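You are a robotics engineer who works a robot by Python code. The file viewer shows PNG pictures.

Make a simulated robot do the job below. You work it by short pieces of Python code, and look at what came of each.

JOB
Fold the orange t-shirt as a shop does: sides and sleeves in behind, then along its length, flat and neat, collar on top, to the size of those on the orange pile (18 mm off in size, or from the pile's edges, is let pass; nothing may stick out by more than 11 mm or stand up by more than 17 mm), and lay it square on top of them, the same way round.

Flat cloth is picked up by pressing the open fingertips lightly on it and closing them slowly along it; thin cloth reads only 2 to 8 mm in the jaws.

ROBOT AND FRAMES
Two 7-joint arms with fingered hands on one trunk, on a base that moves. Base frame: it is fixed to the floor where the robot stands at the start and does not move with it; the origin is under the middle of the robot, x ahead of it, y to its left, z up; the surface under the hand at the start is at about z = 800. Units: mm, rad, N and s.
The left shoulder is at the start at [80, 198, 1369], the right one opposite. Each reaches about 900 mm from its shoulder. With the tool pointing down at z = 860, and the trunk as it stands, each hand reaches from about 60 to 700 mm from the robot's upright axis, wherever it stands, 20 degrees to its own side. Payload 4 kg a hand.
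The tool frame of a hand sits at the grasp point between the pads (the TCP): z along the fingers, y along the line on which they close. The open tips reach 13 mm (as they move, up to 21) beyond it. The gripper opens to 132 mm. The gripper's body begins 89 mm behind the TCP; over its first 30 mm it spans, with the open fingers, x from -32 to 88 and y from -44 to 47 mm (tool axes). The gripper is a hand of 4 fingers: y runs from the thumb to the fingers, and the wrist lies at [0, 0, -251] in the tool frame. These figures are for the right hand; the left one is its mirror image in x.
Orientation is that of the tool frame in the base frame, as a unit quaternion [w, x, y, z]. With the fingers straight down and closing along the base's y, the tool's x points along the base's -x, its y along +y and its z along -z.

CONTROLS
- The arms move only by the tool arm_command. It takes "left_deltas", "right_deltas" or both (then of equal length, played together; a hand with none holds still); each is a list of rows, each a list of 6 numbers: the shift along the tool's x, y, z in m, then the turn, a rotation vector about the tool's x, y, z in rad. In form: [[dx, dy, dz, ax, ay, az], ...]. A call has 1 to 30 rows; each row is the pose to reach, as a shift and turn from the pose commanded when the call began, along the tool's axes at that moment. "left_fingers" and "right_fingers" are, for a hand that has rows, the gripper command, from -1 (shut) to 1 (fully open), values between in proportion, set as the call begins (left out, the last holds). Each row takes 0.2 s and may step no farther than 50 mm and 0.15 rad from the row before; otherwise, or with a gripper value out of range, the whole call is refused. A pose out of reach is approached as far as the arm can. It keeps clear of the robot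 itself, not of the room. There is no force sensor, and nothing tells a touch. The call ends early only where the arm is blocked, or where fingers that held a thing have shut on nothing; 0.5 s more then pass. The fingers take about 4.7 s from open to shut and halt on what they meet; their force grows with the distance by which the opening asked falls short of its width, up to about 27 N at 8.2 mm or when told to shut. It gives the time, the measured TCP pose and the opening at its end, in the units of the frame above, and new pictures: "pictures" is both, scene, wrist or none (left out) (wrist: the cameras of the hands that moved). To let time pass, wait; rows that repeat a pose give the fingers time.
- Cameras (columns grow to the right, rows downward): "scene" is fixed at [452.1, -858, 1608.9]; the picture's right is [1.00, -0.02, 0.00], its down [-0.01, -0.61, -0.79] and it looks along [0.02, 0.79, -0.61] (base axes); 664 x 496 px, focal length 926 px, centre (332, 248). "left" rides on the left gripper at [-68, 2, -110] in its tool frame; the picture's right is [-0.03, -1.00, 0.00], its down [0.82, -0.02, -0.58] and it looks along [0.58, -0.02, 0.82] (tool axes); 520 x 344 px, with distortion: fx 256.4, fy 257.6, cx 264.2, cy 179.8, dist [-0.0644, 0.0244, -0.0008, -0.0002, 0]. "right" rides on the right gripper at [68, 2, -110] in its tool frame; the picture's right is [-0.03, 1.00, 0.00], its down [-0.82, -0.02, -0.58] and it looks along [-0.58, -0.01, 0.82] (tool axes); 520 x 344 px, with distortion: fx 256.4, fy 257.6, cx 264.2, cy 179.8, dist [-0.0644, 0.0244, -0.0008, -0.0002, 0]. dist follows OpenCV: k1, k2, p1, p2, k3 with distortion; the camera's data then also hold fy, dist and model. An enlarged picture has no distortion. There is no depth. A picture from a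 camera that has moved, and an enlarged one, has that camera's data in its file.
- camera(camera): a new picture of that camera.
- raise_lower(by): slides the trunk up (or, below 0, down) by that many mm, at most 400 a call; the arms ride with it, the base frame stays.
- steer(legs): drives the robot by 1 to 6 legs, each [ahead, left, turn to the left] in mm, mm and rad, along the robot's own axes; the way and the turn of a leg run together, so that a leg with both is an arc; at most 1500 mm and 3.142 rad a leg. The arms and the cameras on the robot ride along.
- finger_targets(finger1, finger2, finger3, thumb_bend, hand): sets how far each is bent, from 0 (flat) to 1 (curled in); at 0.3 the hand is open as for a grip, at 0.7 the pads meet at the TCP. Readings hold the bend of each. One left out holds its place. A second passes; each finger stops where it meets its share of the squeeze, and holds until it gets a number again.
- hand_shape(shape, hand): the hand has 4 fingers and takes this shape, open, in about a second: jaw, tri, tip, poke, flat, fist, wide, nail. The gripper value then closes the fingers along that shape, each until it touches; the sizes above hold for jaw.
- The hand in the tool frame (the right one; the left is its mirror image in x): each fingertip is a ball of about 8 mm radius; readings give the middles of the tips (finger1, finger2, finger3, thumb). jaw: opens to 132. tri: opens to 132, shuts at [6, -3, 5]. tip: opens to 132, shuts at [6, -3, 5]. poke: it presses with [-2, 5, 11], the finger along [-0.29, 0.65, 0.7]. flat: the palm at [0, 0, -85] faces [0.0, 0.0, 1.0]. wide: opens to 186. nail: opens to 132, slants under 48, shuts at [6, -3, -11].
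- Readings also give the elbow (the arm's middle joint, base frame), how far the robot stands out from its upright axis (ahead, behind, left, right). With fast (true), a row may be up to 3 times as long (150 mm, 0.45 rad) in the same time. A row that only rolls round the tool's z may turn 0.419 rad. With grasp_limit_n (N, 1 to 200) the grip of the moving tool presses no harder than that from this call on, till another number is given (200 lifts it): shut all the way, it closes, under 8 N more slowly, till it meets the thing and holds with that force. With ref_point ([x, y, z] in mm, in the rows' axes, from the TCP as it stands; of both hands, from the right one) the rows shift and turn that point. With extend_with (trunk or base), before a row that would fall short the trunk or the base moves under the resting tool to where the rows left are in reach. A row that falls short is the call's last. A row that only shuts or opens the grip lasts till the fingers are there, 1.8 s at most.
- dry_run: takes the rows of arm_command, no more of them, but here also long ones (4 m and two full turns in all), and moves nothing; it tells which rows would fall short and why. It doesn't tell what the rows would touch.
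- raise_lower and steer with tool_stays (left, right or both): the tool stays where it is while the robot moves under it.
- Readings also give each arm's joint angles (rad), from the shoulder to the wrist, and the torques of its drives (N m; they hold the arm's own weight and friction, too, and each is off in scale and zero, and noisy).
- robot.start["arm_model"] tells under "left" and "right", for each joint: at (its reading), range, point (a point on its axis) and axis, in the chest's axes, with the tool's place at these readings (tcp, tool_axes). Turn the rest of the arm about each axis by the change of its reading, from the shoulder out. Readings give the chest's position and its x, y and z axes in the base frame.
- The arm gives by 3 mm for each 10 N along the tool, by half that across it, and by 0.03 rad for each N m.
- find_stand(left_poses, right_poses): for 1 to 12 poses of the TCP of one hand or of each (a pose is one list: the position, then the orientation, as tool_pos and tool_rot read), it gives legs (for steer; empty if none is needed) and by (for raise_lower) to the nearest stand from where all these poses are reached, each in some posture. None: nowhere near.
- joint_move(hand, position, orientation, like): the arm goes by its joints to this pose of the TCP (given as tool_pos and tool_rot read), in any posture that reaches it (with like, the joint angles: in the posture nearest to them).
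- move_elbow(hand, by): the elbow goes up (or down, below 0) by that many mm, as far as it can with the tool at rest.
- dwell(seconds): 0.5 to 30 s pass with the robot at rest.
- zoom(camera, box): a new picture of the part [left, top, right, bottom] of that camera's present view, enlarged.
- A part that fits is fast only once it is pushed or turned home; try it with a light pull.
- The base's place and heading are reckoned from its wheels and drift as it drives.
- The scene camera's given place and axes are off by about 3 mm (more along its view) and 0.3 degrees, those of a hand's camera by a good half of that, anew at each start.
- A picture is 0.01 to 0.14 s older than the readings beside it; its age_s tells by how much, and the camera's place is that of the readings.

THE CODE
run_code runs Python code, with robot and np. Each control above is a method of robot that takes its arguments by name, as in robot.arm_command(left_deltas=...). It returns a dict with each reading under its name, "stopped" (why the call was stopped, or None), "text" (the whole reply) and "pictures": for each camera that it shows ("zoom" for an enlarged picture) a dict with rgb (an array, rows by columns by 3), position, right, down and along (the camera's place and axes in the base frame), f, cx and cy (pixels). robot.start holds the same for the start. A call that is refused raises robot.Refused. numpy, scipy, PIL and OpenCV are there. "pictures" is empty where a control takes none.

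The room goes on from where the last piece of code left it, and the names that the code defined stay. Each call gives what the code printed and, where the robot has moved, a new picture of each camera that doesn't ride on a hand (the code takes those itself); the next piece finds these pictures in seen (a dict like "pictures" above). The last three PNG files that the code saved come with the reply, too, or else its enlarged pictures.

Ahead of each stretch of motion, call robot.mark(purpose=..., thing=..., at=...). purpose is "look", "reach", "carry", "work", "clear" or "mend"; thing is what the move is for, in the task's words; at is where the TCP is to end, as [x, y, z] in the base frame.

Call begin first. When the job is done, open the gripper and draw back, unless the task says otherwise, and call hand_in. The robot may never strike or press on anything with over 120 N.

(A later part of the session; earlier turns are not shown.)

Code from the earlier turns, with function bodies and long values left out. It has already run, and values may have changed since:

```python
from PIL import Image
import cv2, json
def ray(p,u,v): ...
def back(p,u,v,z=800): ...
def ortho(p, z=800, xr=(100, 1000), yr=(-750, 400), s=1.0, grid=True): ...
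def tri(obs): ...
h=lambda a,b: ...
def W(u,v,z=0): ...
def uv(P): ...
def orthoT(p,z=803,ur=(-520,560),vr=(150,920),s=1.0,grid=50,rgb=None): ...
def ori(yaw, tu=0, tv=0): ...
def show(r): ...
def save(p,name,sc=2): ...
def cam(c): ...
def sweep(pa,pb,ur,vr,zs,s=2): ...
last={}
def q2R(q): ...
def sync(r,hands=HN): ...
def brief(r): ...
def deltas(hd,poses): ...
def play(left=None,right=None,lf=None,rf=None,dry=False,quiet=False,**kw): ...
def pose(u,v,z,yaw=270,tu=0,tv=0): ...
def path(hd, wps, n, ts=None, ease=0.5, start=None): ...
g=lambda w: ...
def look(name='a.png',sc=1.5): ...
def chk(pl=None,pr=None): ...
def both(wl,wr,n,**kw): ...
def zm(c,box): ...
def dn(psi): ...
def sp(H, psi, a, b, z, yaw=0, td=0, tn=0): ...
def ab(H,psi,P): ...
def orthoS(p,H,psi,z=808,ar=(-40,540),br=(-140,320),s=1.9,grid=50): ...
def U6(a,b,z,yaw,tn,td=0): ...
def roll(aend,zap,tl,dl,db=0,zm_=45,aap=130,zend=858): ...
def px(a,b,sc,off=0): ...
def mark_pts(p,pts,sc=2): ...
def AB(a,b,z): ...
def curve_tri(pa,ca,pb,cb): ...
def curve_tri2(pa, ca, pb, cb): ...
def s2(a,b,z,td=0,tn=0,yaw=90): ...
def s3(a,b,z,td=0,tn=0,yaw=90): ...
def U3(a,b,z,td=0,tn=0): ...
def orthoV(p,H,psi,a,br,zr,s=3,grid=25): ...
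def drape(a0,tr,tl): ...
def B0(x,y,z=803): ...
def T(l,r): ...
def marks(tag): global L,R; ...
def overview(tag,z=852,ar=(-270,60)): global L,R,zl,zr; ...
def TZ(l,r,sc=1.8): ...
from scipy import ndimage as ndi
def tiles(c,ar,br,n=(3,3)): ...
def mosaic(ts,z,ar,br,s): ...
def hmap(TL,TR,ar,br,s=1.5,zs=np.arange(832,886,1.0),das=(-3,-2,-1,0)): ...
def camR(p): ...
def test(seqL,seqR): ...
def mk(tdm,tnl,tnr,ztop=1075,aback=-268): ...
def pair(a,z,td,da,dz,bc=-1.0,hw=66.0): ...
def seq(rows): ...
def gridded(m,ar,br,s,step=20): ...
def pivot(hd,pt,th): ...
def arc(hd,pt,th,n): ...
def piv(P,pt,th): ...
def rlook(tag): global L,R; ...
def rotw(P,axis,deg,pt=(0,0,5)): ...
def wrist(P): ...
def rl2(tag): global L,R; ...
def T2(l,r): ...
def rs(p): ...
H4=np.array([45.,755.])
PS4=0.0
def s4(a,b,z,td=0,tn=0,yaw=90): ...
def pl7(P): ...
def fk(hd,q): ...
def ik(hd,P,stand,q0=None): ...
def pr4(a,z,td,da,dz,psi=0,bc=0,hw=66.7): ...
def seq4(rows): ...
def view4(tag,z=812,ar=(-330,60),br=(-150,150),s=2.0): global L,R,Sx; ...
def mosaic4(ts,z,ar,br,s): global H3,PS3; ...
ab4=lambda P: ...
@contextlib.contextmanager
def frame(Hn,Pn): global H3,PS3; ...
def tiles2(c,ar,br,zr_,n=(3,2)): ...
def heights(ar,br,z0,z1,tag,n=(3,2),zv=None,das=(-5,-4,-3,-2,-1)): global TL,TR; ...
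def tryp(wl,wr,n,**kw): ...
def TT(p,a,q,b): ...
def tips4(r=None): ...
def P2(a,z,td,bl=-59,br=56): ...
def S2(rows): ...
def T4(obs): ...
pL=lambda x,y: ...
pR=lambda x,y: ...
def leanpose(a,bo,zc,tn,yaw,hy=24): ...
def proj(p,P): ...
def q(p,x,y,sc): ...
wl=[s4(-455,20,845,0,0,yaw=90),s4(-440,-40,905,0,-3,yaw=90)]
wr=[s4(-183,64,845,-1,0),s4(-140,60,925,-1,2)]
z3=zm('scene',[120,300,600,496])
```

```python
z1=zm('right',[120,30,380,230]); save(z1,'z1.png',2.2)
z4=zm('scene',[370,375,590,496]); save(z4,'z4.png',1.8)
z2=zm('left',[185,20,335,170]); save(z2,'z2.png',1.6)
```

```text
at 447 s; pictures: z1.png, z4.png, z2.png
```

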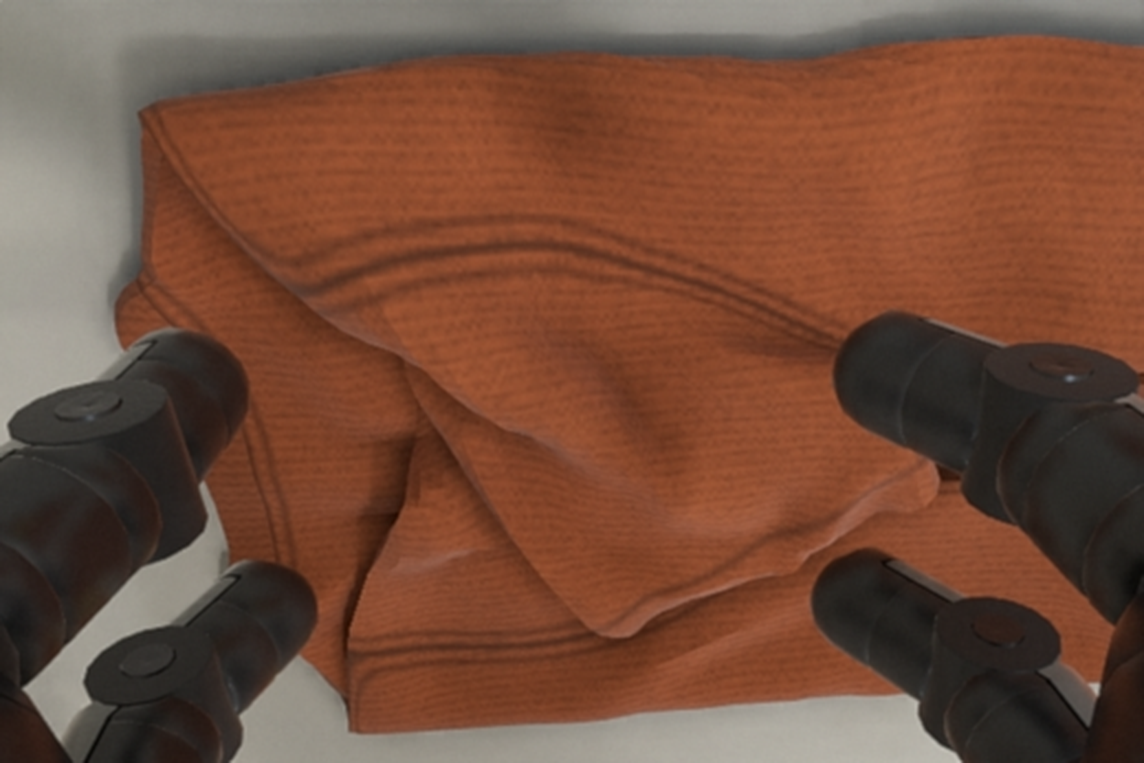

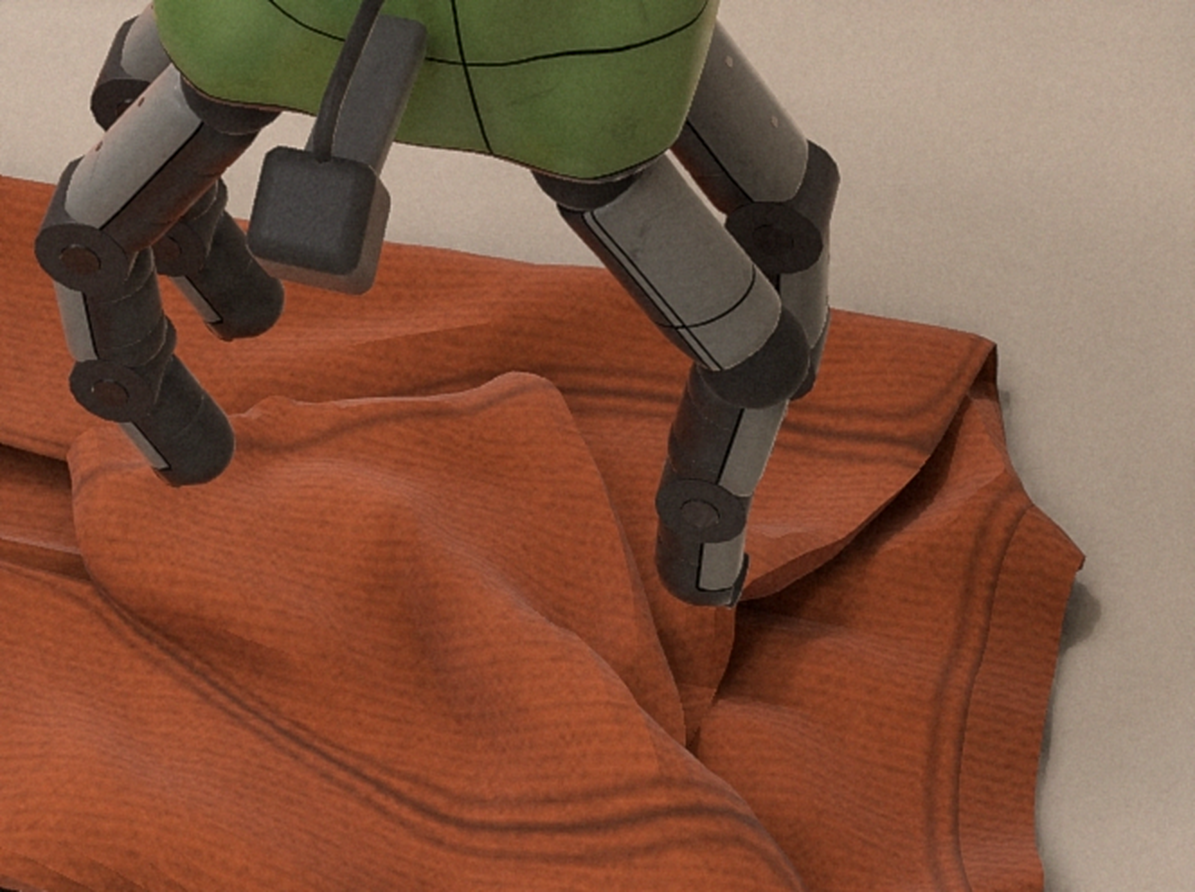

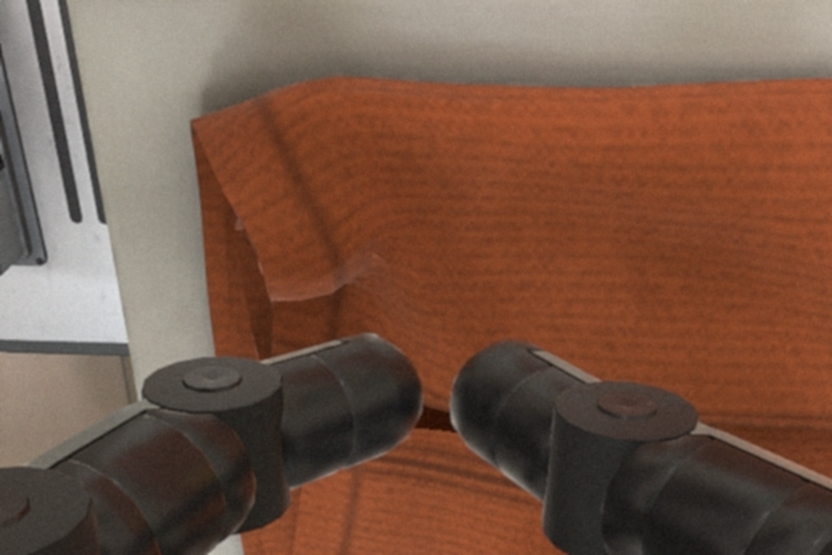

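```python
with frame(H4,PS4):
    TA=tiles2('right',(-260,0),(-115,110),(800,850),(3,2))
print(len(TA))
```

```text
6
at 447 s; pictures: 1316_zoom.png, 1317_zoom.png, 1318_zoom.png
```

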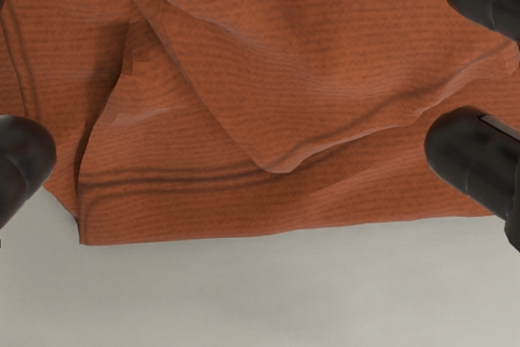

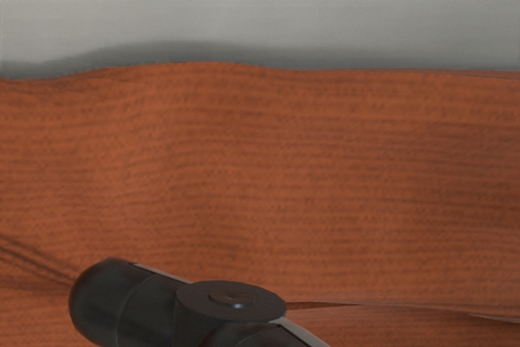

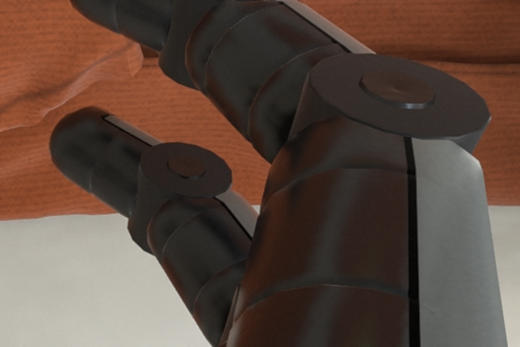

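```python
robot.mark(purpose='mend',thing='orange t-shirt: smooth the right sleeve',at=s4(-148,-10,910)[0].round().tolist())
r=both(None,[s4(-146,-12,912,0,0,yaw=84)],5)
def hm2(TA,TB,ar,br,z0,z1,tag,das=(-2,-1,0,1,2),zv=None):
    with frame(H4,PS4):
        Hm_,Cf_,C_=hmap(TA,TB,ar,br,zs=np.arange(z0,z1,1.0),das=das)
        print('da scores',[round(float(C_[k].max(0).mean()),3) for k in range(len(C_))])
        Hf=ndi.median_filter(Hm_,9); s=3.0
        col=cv2.applyColorMap(((Hf-z0)/(z1-z0)*255).astype(np.uint8),cv2.COLORMAP_JET)[...,::-1].copy(); col[Cf_<0.3]//=3
        col=gridded(cv2.resize(col,None,fx=2,fy=2,interpolation=cv2.INTER_NEAREST).astype(np.float32),ar,br,s)
        for a in range(int(np.ceil(ar[0]/20)*20)+10,ar[1]-5,20):
            for b in range(int(np.ceil(br[0]/20)*20)+10,br[1]-5,20):
                i,j=int((ar[1]-a)*1.5),int((b-br[0])*1.5)
                if Cf_[i,j]>0.3: cv2.putText(col,str(int(Hf[i,j]-800)),(int((b-br[0])*s)-8,int((ar[1]-a)*s)+4),0,0.42,(0,0,0),1)
        mr=gridded(mosaic(TB,zv or (z0+z1)/2,ar,br,s),ar,br,s)
    hh=min(col.shape[0],mr.shape[0]); Image.fromarray(np.hstack([col[:hh],mr[:hh]])).save(tag+'.png')
    return Hf,Cf_
with frame(H4,PS4):
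    TB=tiles2('right',(-260,0),(-115,110),(800,850),(3,2))
Hf,Cf=hm2(TA,TB,(-260,0),(-115,110),798,850,'h',zv=818)
```

```text
t 448.9 stopped None chest [74.9, 19.7, 1389.8]
left uvz [ 85.8 314.1 904.1] err [ 0.8 -0.9 -0.9] rot [-0.003  0.008 -0.001] w 4.9 tips [[-18.6, 9.1, 6.0], [18.8, 9.1, 5.2], [18.3, -10.3, 4.8], [-17.7, -9.8, 4.7]] 
   q [-0.7, -0.637, 0.557, 2.0, 2.246, 2.423, -0.209] tq [0.77, 1.6, 7.75, 6.39, 0.04, -0.01, -0.05]
right uvz [ 57.6 609.7 912.2] err [0.6 0.7 0.2] rot [ 0.004 -0.002  0.002] w 77.8 tips [[18.5, 35.8, 5.2], [-18.0, 35.8, 5.0], [-18.3, -56.5, 6.0], [18.1, -56.9, 5.5]] 
   q [-0.433, 0.323, 0.581, 0.813, 2.403, 2.135, -0.209] tq [-0.15, 15.52, 13.59, 7.3, -0.04, -0.02, -0.01]
da scores [0.28, 0.314, 0.354, 0.319, 0.291]
at 449 s; pictures: scene, h.png
```

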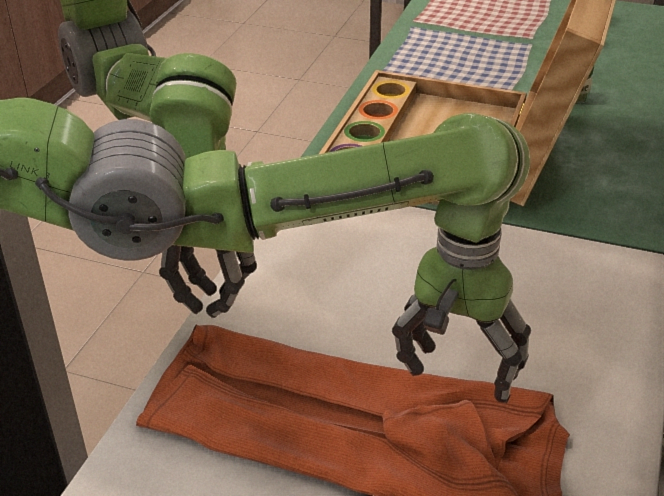

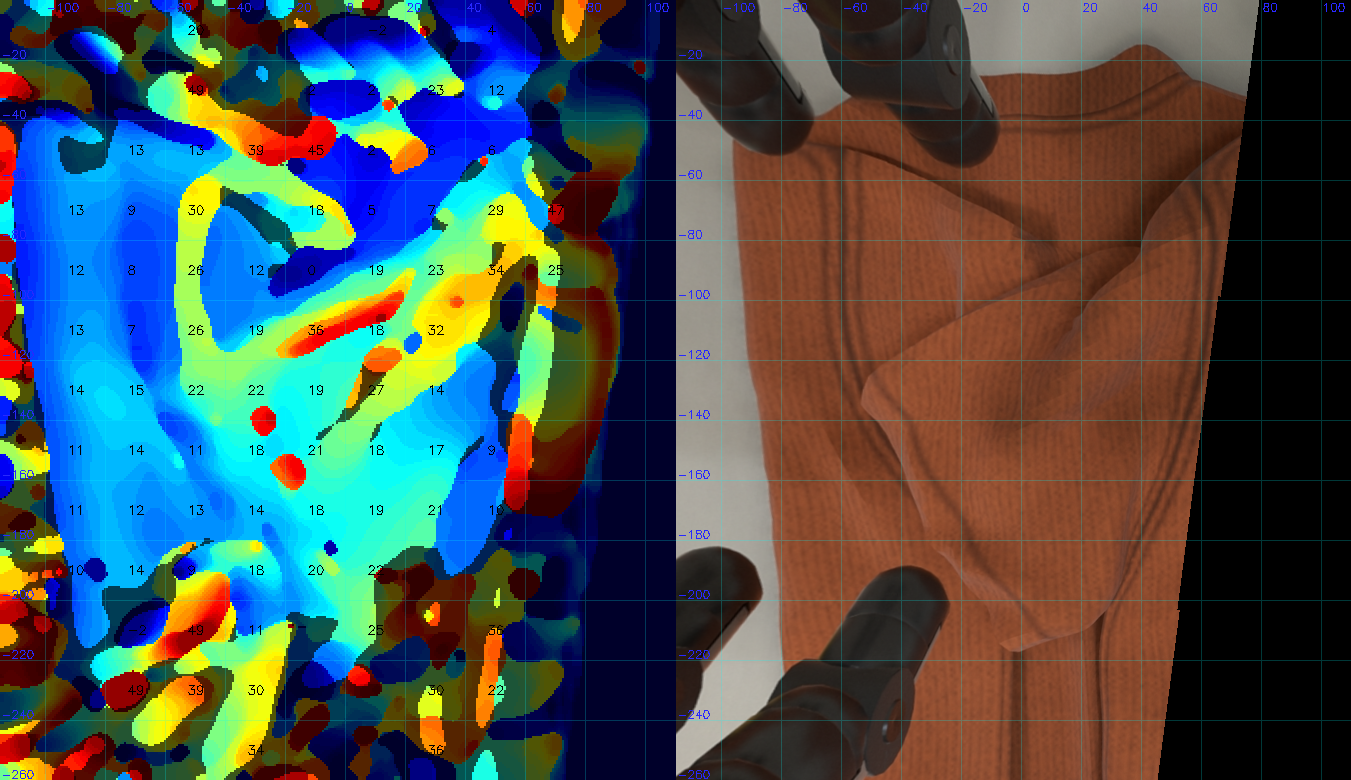

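```python
z1=zm('right',[130,0,350,150]); save(z1,'z1.png',2.2)
z4=zm('scene',[375,385,575,496]); save(z4,'z4.png',2)
ar,br=(-240,0),(-115,110)
ims=[gridded(mosaic4(t,z,ar,br,2.6),ar,br,2.6) for t,z in ((TA,822),(TB,822),([z4],822))]
Image.fromarray(np.hstack(ims)).save('o.png')
```

```text
at 449 s; pictures: z1.png, z4.png, o.png
```

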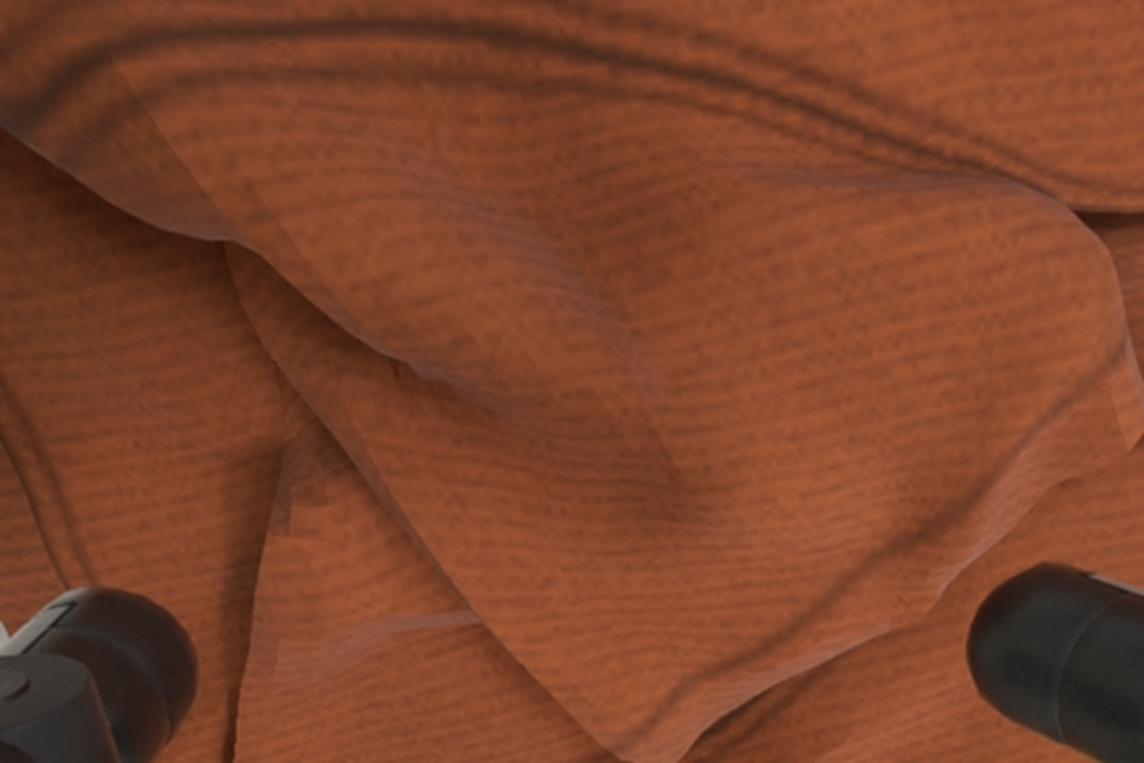

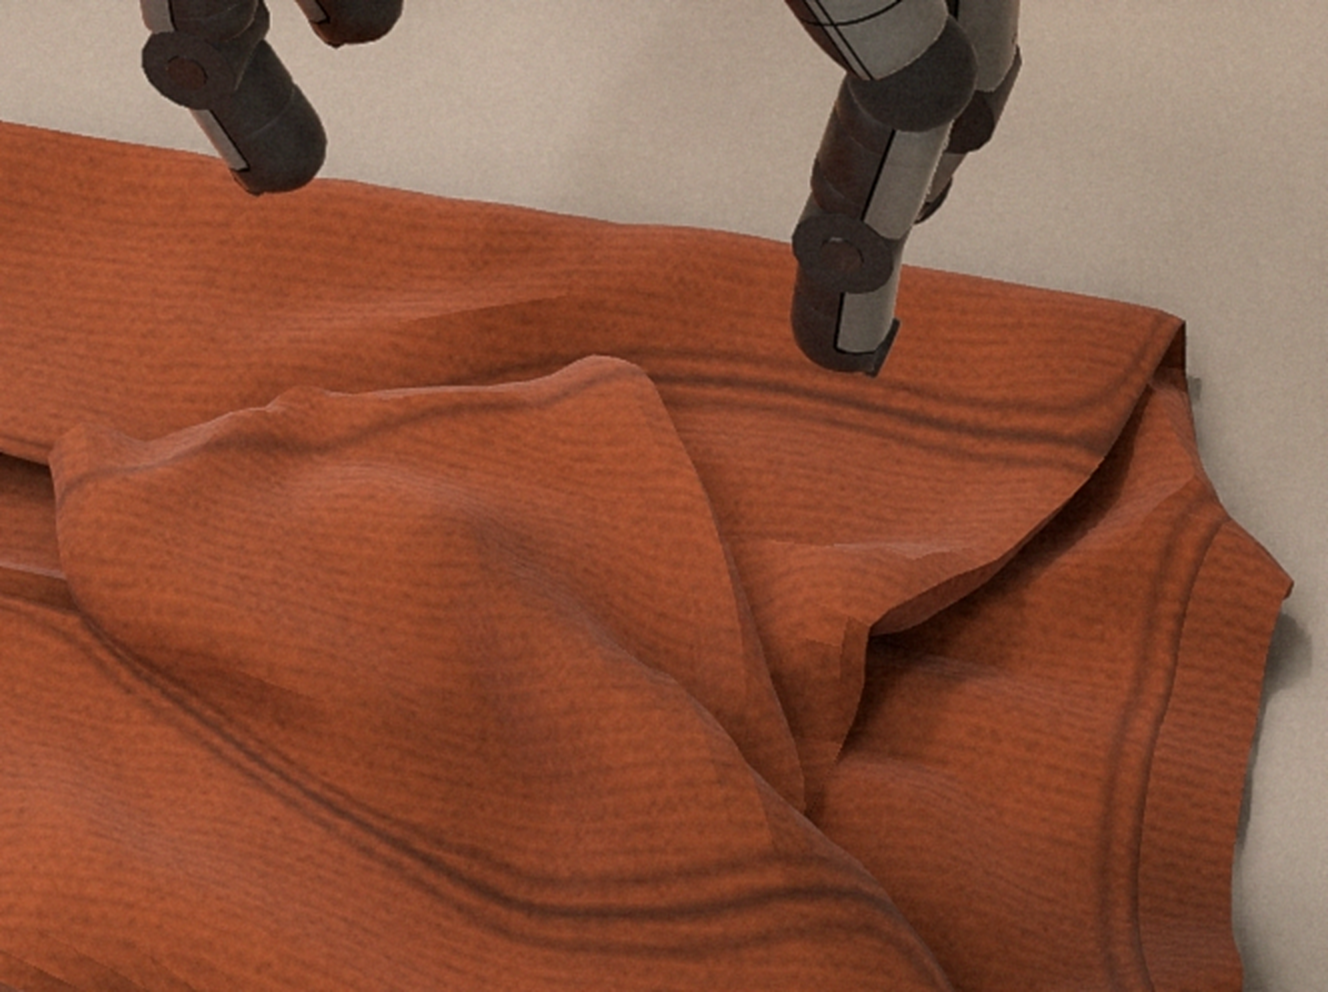

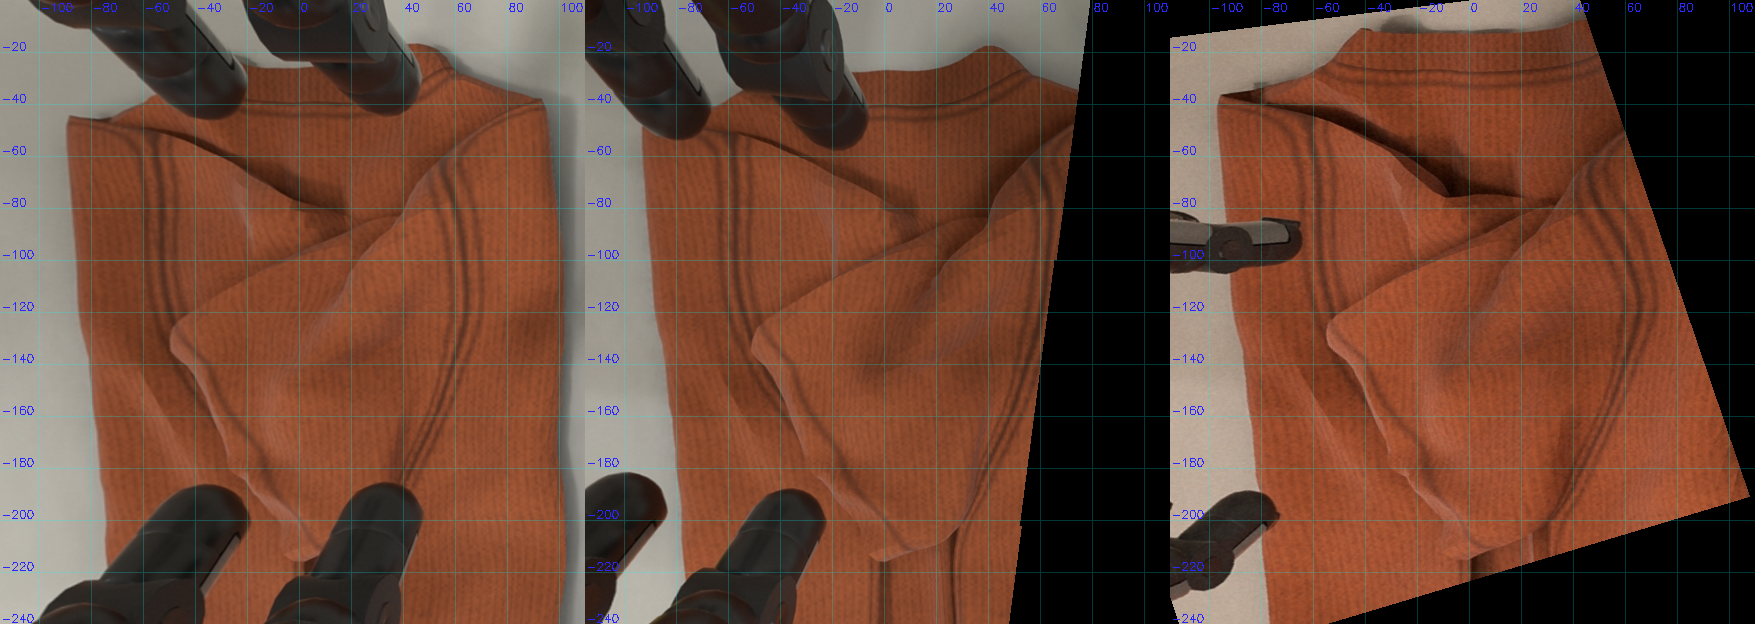

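```python
c=(-126,14.5)
robot.mark(purpose='mend',thing='orange t-shirt: smooth the right sleeve',at=s4(*c,819)[0].round().tolist())
r=both(None,[s4(-132,6,880,-0.3,0.4,yaw=125),s4(*c,850,-0.6,0.8,yaw=142)],10,rf=g(27))
r=both(None,[s4(*c,828,-0.6,0.8,yaw=142),s4(*c,819.2,-0.6,0.8,yaw=142)],5)
tips4(); print(last['right_bend']); L,R=look('a.png',1.6)
```

```text
Traceback (most recent call last):
  File "code242", line 3, in <module>
    r=both(None,[s4(-132,6,880,-0.3,0.4,yaw=125),s4(*c,850,-0.6,0.8,yaw=142)],10,rf=g(27))
  File "code19", line 13, in both
    return play(pl,pr,**kw)
  File "code9", line 23, in play
    r=robot.arm_command(**a,**kw)
Refused: row 4 steps farther than a row can; nothing moved
at 449 s; pictures: scene
```

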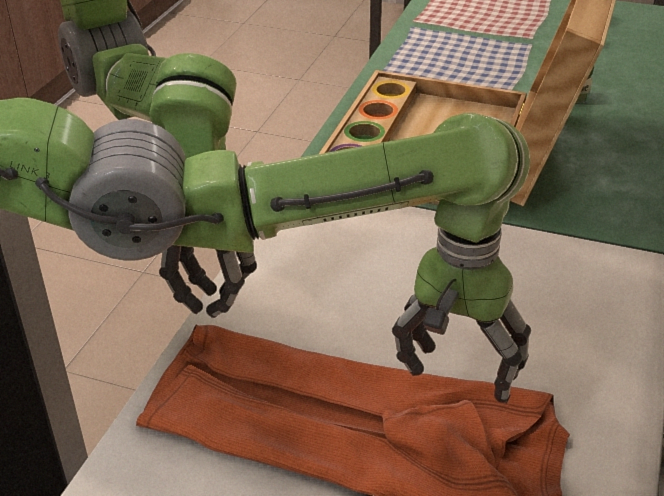

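```python
r=both(None,[s4(-132,6,880,-0.3,0.4,yaw=120),s4(*c,850,-0.6,0.8,yaw=142)],12,rf=g(27),ease=0.3)
r=both(None,[s4(*c,828,-0.6,0.8,yaw=142),s4(*c,819.2,-0.6,0.8,yaw=142)],5)
tips4(); print(last['right_bend']); L,R=look('a.png',1.6)
```

```text
t 451.7 stopped None chest [74.7, 19.2, 1389.8]
left uvz [ 86.1 314.3 904.3] err [ 1.1 -0.7 -0.7] rot [-0.003  0.008 -0.001] w 4.9 tips [[-18.6, 9.1, 6.0], [18.8, 9.1, 5.2], [18.3, -10.3, 4.8], [-17.7, -9.8, 4.7]] 
   q [-0.698, -0.637, 0.559, 2.002, 2.246, 2.423, -0.213] tq [0.37, 1.82, 7.78, 6.32, 0.0, 0.04, -0.05]
right uvz [ 30.8 629.3 850.2] err [0.3 0.3 0.2] rot [ 0.001 -0.003  0.004] w 27.0 tips [[17.7, 22.4, 4.9], [-18.3, 21.0, 4.9], [-17.4, -21.6, 5.7], [17.6, -21.4, 5.3]] 
   q [-0.368, 0.393, 0.473, 0.658, 2.573, 1.824, -1.124] tq [0.09, 16.15, 13.31, 7.15, -0.06, -0.05, -0.04]
t 453.0 stopped None chest [74.2, 19.5, 1389.9]
left uvz [ 86.2 314.  904.4] err [ 1.2 -1.  -0.6] rot [-0.003  0.008 -0.001] w 4.9 tips [[-18.6, 9.1, 6.0], [18.8, 9.1, 5.2], [18.3, -10.3, 4.8], [-17.7, -9.8, 4.7]] 
   q [-0.698, -0.637, 0.559, 2.002, 2.246, 2.423, -0.213] tq [0.62, 1.95, 7.58, 6.23, 0.09, -0.05, -0.05]
right uvz [ 31.  629.5 820.9] err [0.5 0.5 1.7] rot [ 0.001 -0.003  0.002] w 27.0 tips [[17.7, 22.4, 4.9], [-18.3, 21.0, 4.9], [-17.4, -21.6, 5.7], [17.6, -21.4, 5.3]] 
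   q [-0.368, 0.459, 0.365, 0.606, 2.63, 1.698, -1.066] tq [0.21, 15.02, 11.86, 6.55, -0.17, -0.21, 0.0]
left [[-450.1, -59.5, 897.6], [-450.1, -22.2, 900.0], [-430.7, -22.7, 900.4], [-431.2, -58.6, 899.0]]
right [[-125.3, 42.5, 815.7], [-152.8, 19.3, 815.7], [-125.9, -13.8, 815.5], [-98.4, 7.9, 815.9]]
[0.62, 0.62, 0.62, 0.62]
at 453 s; pictures: scene, a.png
```

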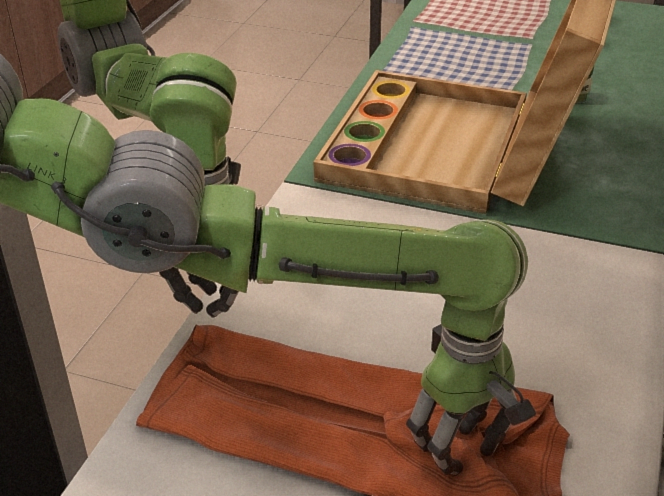

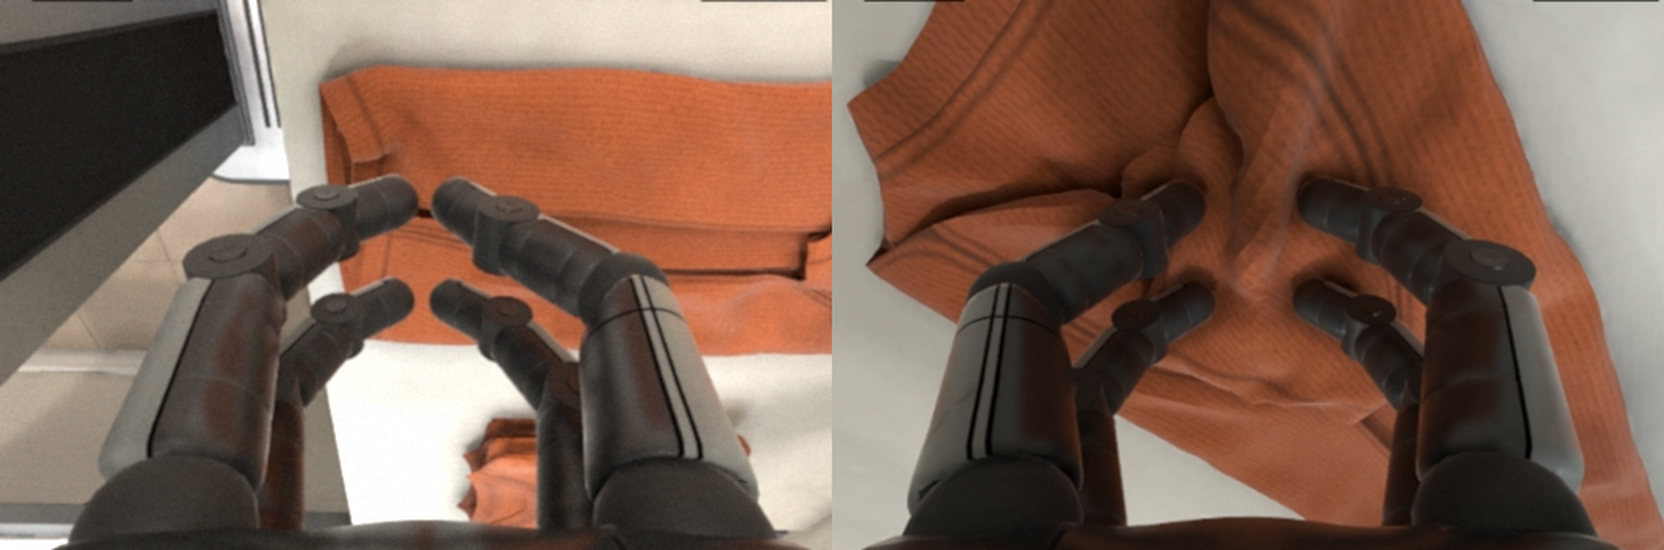

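```python
r=both(None,[s4(*c,819.9,-0.9,1.2,yaw=142)],1)
r=robot.finger_targets(finger3=0.52,thumb_bend=0.50,hand='right'); last.update(r); print(r['right_bend']); brief(r)
tips4(); L,R=look('a.png',1.6)
z4=zm('scene',[375,385,575,496]); save(z4,'z4.png',1.8)
```

```text
t 453.6 stopped None chest [74.2, 19.3, 1389.8]
left uvz [ 86.  314.1 904.3] err [ 1.  -0.9 -0.7] rot [-0.003  0.008 -0.001] w 4.9 tips [[-18.6, 9.1, 6.0], [18.8, 9.1, 5.2], [18.3, -10.3, 4.8], [-17.7, -9.8, 4.7]] 
   q [-0.696, -0.637, 0.559, 2.002, 2.246, 2.423, -0.213] tq [0.36, 1.21, 7.82, 6.6, -0.01, 0.07, -0.01]
right uvz [ 31.2 629.8 821.1] err [0.7 0.8 1.2] rot [ 0.    -0.001  0.002] w 27.2 tips [[17.7, 22.4, 4.9], [-18.7, 22.4, 5.3], [-17.8, -20.4, 5.5], [17.6, -21.4, 5.3]] 
   q [-0.363, 0.447, 0.372, 0.62, 2.641, 1.695, -1.07] tq [-0.01, 15.75, 11.79, 6.52, -0.01, -0.35, 0.01]
[0.62, 0.62, 0.54, 0.51]
t 454.8 stopped None chest [74.3, 19.3, 1389.8]
left uvz [ 86.1 314.2 904.3] err [ 1.1 -0.8 -0.7] rot [-0.003  0.008 -0.001] w 4.9 tips [[-18.6, 9.1, 6.0], [18.8, 9.1, 5.2], [18.3, -10.3, 4.8], [-17.7, -9.8, 4.7]] 
   q [-0.696, -0.637, 0.559, 2.002, 2.246, 2.423, -0.213] tq [0.43, 1.71, 7.66, 6.45, 0.01, 0.04, -0.03]
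right uvz [ 31.1 629.4 820.7] err [0.6 0.4 0.8] rot [0.    0.001 0.002] w 46.5 tips [[17.7, 22.4, 4.9], [-17.8, 20.1, 5.2], [-18.0, -35.2, 4.6], [18.2, -40.3, 4.6]] 
   q [-0.363, 0.445, 0.372, 0.618, 2.641, 1.695, -1.07] tq [-0.32, 15.85, 12.15, 6.64, -0.02, -0.17, -0.03]
left [[-449.8, -59.4, 897.5], [-449.9, -22.1, 899.9], [-430.5, -22.6, 900.3], [-431.0, -58.5, 898.9]]
right [[-125.3, 42.4, 815.2], [-151.9, 18.8, 815.0], [-118.1, -25.0, 817.1], [-86.4, -6.8, 817.2]]
at 455 s; pictures: scene, a.png, z4.png
```

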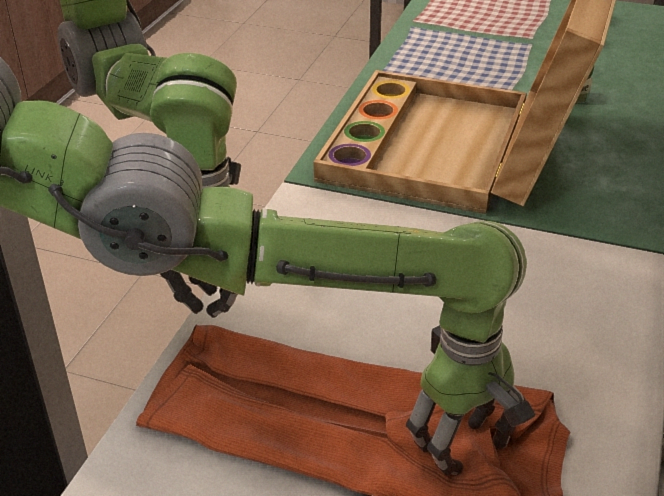

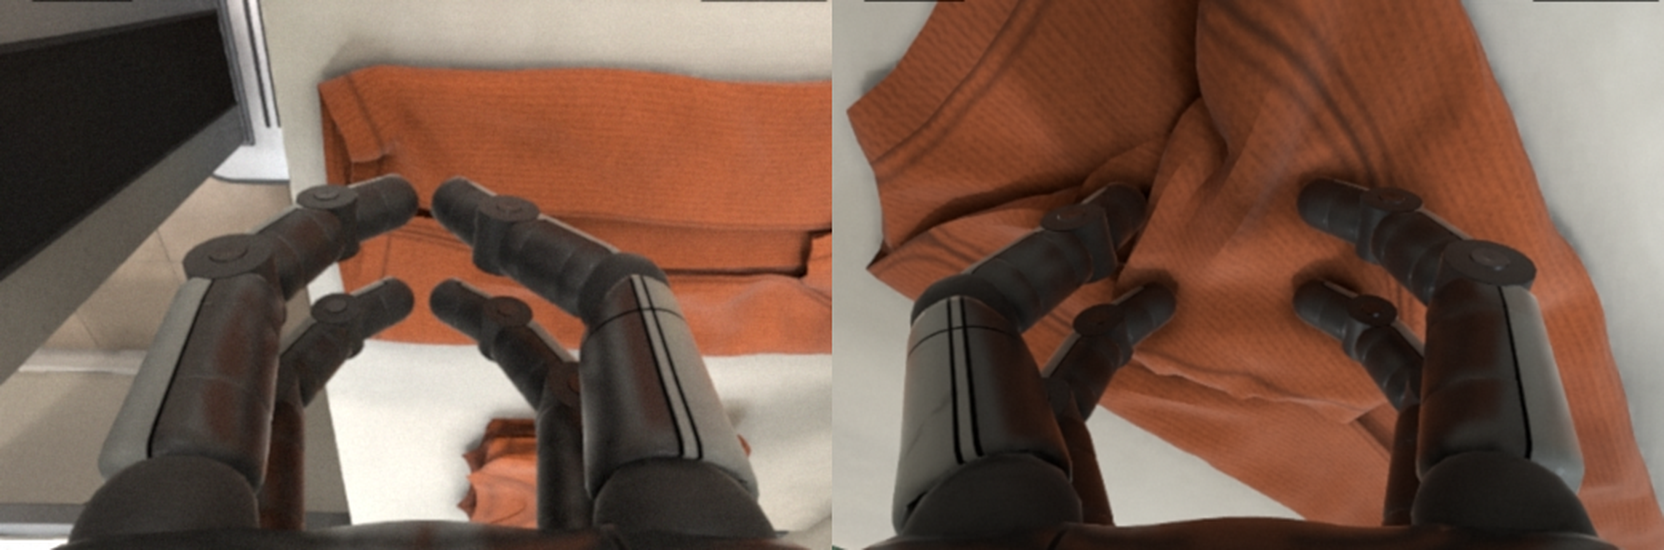

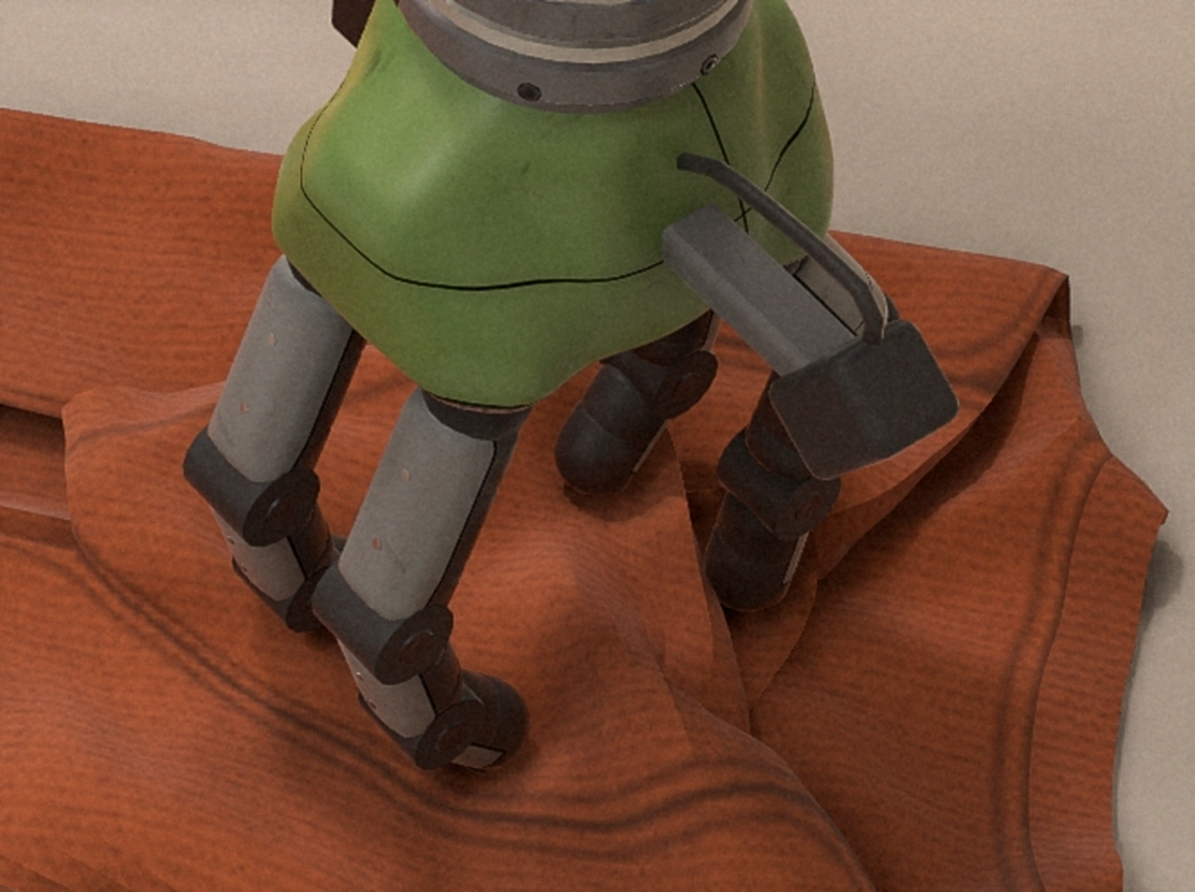

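```python
c2=(-124,37)
robot.mark(purpose='mend',thing='orange t-shirt: smooth the right sleeve',at=s4(*c2,818)[0].round().tolist())
r=both(None,[s4(*c,846,-0.6,0.8,yaw=146)],3)
r=both(None,[s4(-125,27,858,0,1.2,yaw=172),s4(*c2,846,0.3,1.4,yaw=192)],8,rf=g(56),ease=0.3)
r=both(None,[s4(*c2,827,0.3,1.4,yaw=192),s4(*c2,818.4,0.3,1.4,yaw=192)],4)
tips4(); print(last['right_bend']); L,R=look('a.png',1.6)
```

```text
t 455.9 stopped None chest [74.5, 19.3, 1389.8]
left uvz [ 86.2 314.2 904.4] err [ 1.2 -0.8 -0.6] rot [-0.003  0.008 -0.001] w 4.9 tips [[-18.6, 9.1, 6.0], [18.8, 9.1, 5.2], [18.3, -10.3, 4.8], [-17.7, -9.8, 4.7]] 
   q [-0.698, -0.637, 0.559, 2.002, 2.246, 2.423, -0.213] tq [0.54, 1.99, 7.83, 6.29, 0.01, 0.03, -0.05]
right uvz [ 30.5 629.5 846.4] err [0.  0.5 0.4] rot [-0.003  0.    -0.   ] w 47.2 tips [[17.7, 22.4, 4.9], [-18.4, 22.1, 4.5], [-18.5, -37.1, 4.6], [18.2, -40.3, 4.6]] 
   q [-0.367, 0.393, 0.464, 0.656, 2.585, 1.805, -1.183] tq [0.13, 16.76, 12.61, 6.78, -0.01, -0.12, 0.0]
t 458.1 stopped None chest [74.7, 19.1, 1390.0]
left uvz [ 86.1 314.2 904.3] err [ 1.1 -0.8 -0.7] rot [-0.003  0.008 -0.001] w 4.9 tips [[-18.6, 9.1, 6.0], [18.8, 9.1, 5.2], [18.3, -10.3, 4.8], [-17.7, -9.8, 4.7]] 
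   q [-0.698, -0.611, 0.513, 2.03, 2.232, 2.442, -0.225] tq [0.39, 1.58, 7.83, 6.48, 0.01, 0.04, -0.02]
right uvz [  7.9 631.3 846.4] err [-0.1  0.3  0.4] rot [ 0.002 -0.006 -0.005] w 55.9 tips [[18.0, 36.6, 4.8], [-18.4, 35.7, 5.2], [-18.2, -36.3, 5.1], [18.3, -36.1, 4.5]] 
   q [-0.318, 0.358, 0.581, 0.541, 2.608, 1.782, -2.023] tq [-0.37, 16.33, 13.18, 7.39, -0.03, -0.07, 0.05]
t 459.1 stopped None chest [74.5, 19.2, 1390.1]
left uvz [ 86.  314.1 904.4] err [ 1.  -0.9 -0.6] rot [-0.003  0.008 -0.001] w 4.9 tips [[-18.6, 9.1, 6.0], [18.8, 9.1, 5.2], [18.3, -10.3, 4.8], [-17.7, -9.8, 4.7]] 
   q [-0.698, -0.611, 0.513, 2.03, 2.232, 2.442, -0.225] tq [0.61, 1.89, 7.53, 6.23, 0.08, -0.02, -0.06]
right uvz [  8.6 631.9 820. ] err [0.6 0.9 1.6] rot [-0.005 -0.002  0.002] w 55.9 tips [[18.0, 36.6, 4.8], [-18.4, 35.7, 5.2], [-18.2, -36.3, 5.1], [18.3, -36.1, 4.5]] 
   q [-0.318, 0.412, 0.478, 0.511, 2.658, 1.672, -1.981] tq [-0.25, 15.74, 11.45, 6.4, 0.02, -0.2, 0.02]
left [[-449.9, -59.3, 897.6], [-450.0, -22.0, 900.0], [-430.6, -22.5, 900.4], [-431.0, -58.5, 899.0]]
right [[-97.9, 68.3, 814.5], [-133.7, 75.0, 813.9], [-148.5, 4.6, 815.6], [-112.8, -2.9, 816.4]]
[0.53, 0.53, 0.53, 0.53]
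at 459 s; pictures: scene, a.png
```

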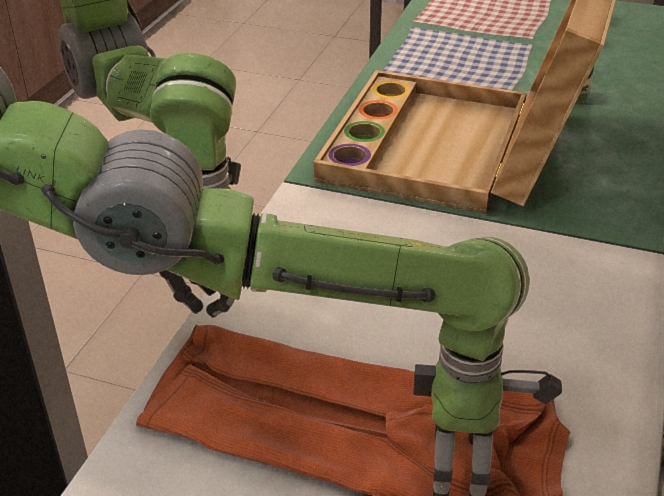

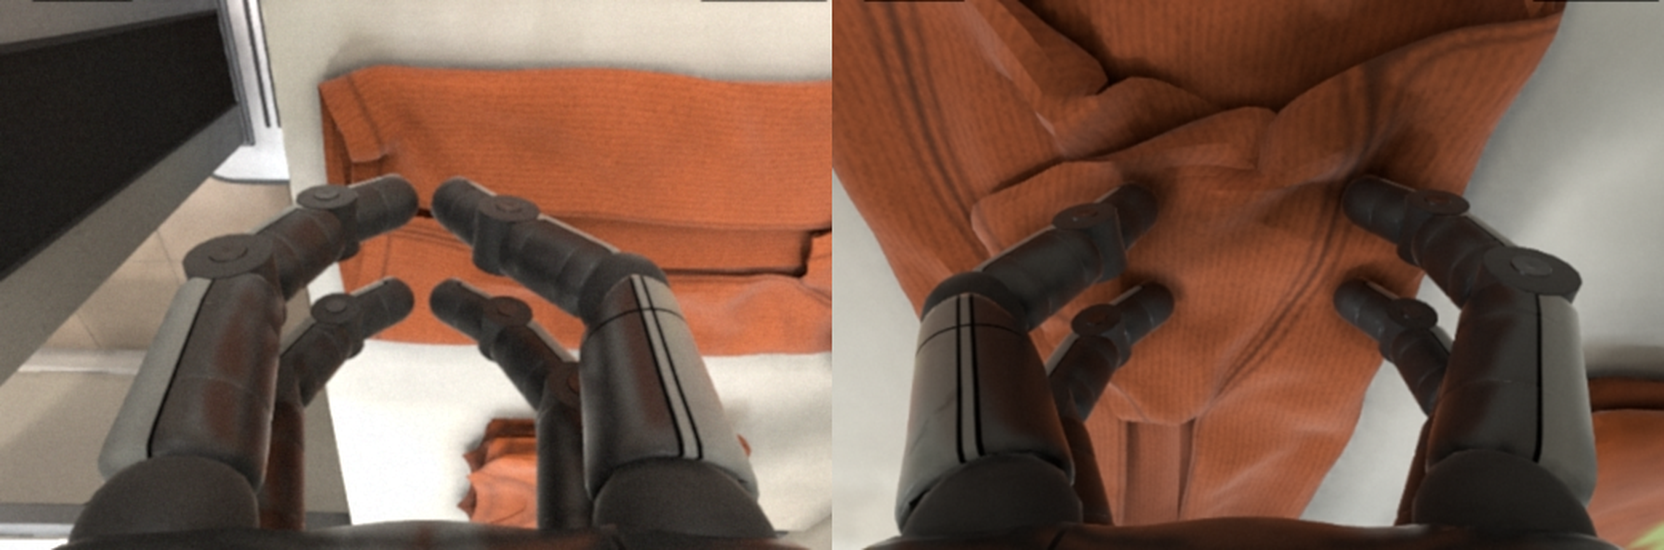

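```python
r=robot.finger_targets(finger3=0.45,thumb_bend=0.43,hand='right'); last.update(r); print(r['right_bend']); brief(r)
tips4(); L,R=look('a.png',1.6)
z4=zm('scene',[375,385,575,496]); save(z4,'z4.png',1.8)
```

```text
[0.53, 0.53, 0.47, 0.44]
t 460.3 stopped None chest [74.3, 19.1, 1390.0]
left uvz [ 85.9 314.2 904.3] err [ 0.9 -0.8 -0.7] rot [-0.003  0.008 -0.001] w 4.9 tips [[-18.6, 9.1, 6.0], [18.8, 9.1, 5.2], [18.3, -10.3, 4.8], [-17.7, -9.8, 4.7]] 
   q [-0.698, -0.611, 0.513, 2.028, 2.232, 2.442, -0.225] tq [0.39, 1.74, 7.63, 6.51, 0.02, 0.03, -0.02]
right uvz [  8.1 631.7 819.7] err [0.1 0.7 1.3] rot [-0.005 -0.002  0.004] w 72.9 tips [[18.0, 36.6, 4.8], [-18.4, 35.7, 5.2], [-18.4, -47.8, 5.6], [18.1, -51.7, 5.2]] 
   q [-0.318, 0.412, 0.478, 0.513, 2.658, 1.672, -1.983] tq [-0.57, 15.31, 11.87, 6.27, 0.17, -0.03, 0.01]
left [[-449.9, -59.3, 897.5], [-449.9, -21.9, 899.9], [-430.5, -22.4, 900.3], [-431.0, -58.4, 898.9]]
right [[-97.9, 68.8, 814.2], [-133.7, 75.6, 813.6], [-151.3, -6.0, 815.1], [-116.5, -17.5, 815.7]]
at 461 s; pictures: scene, a.png, z4.png
```

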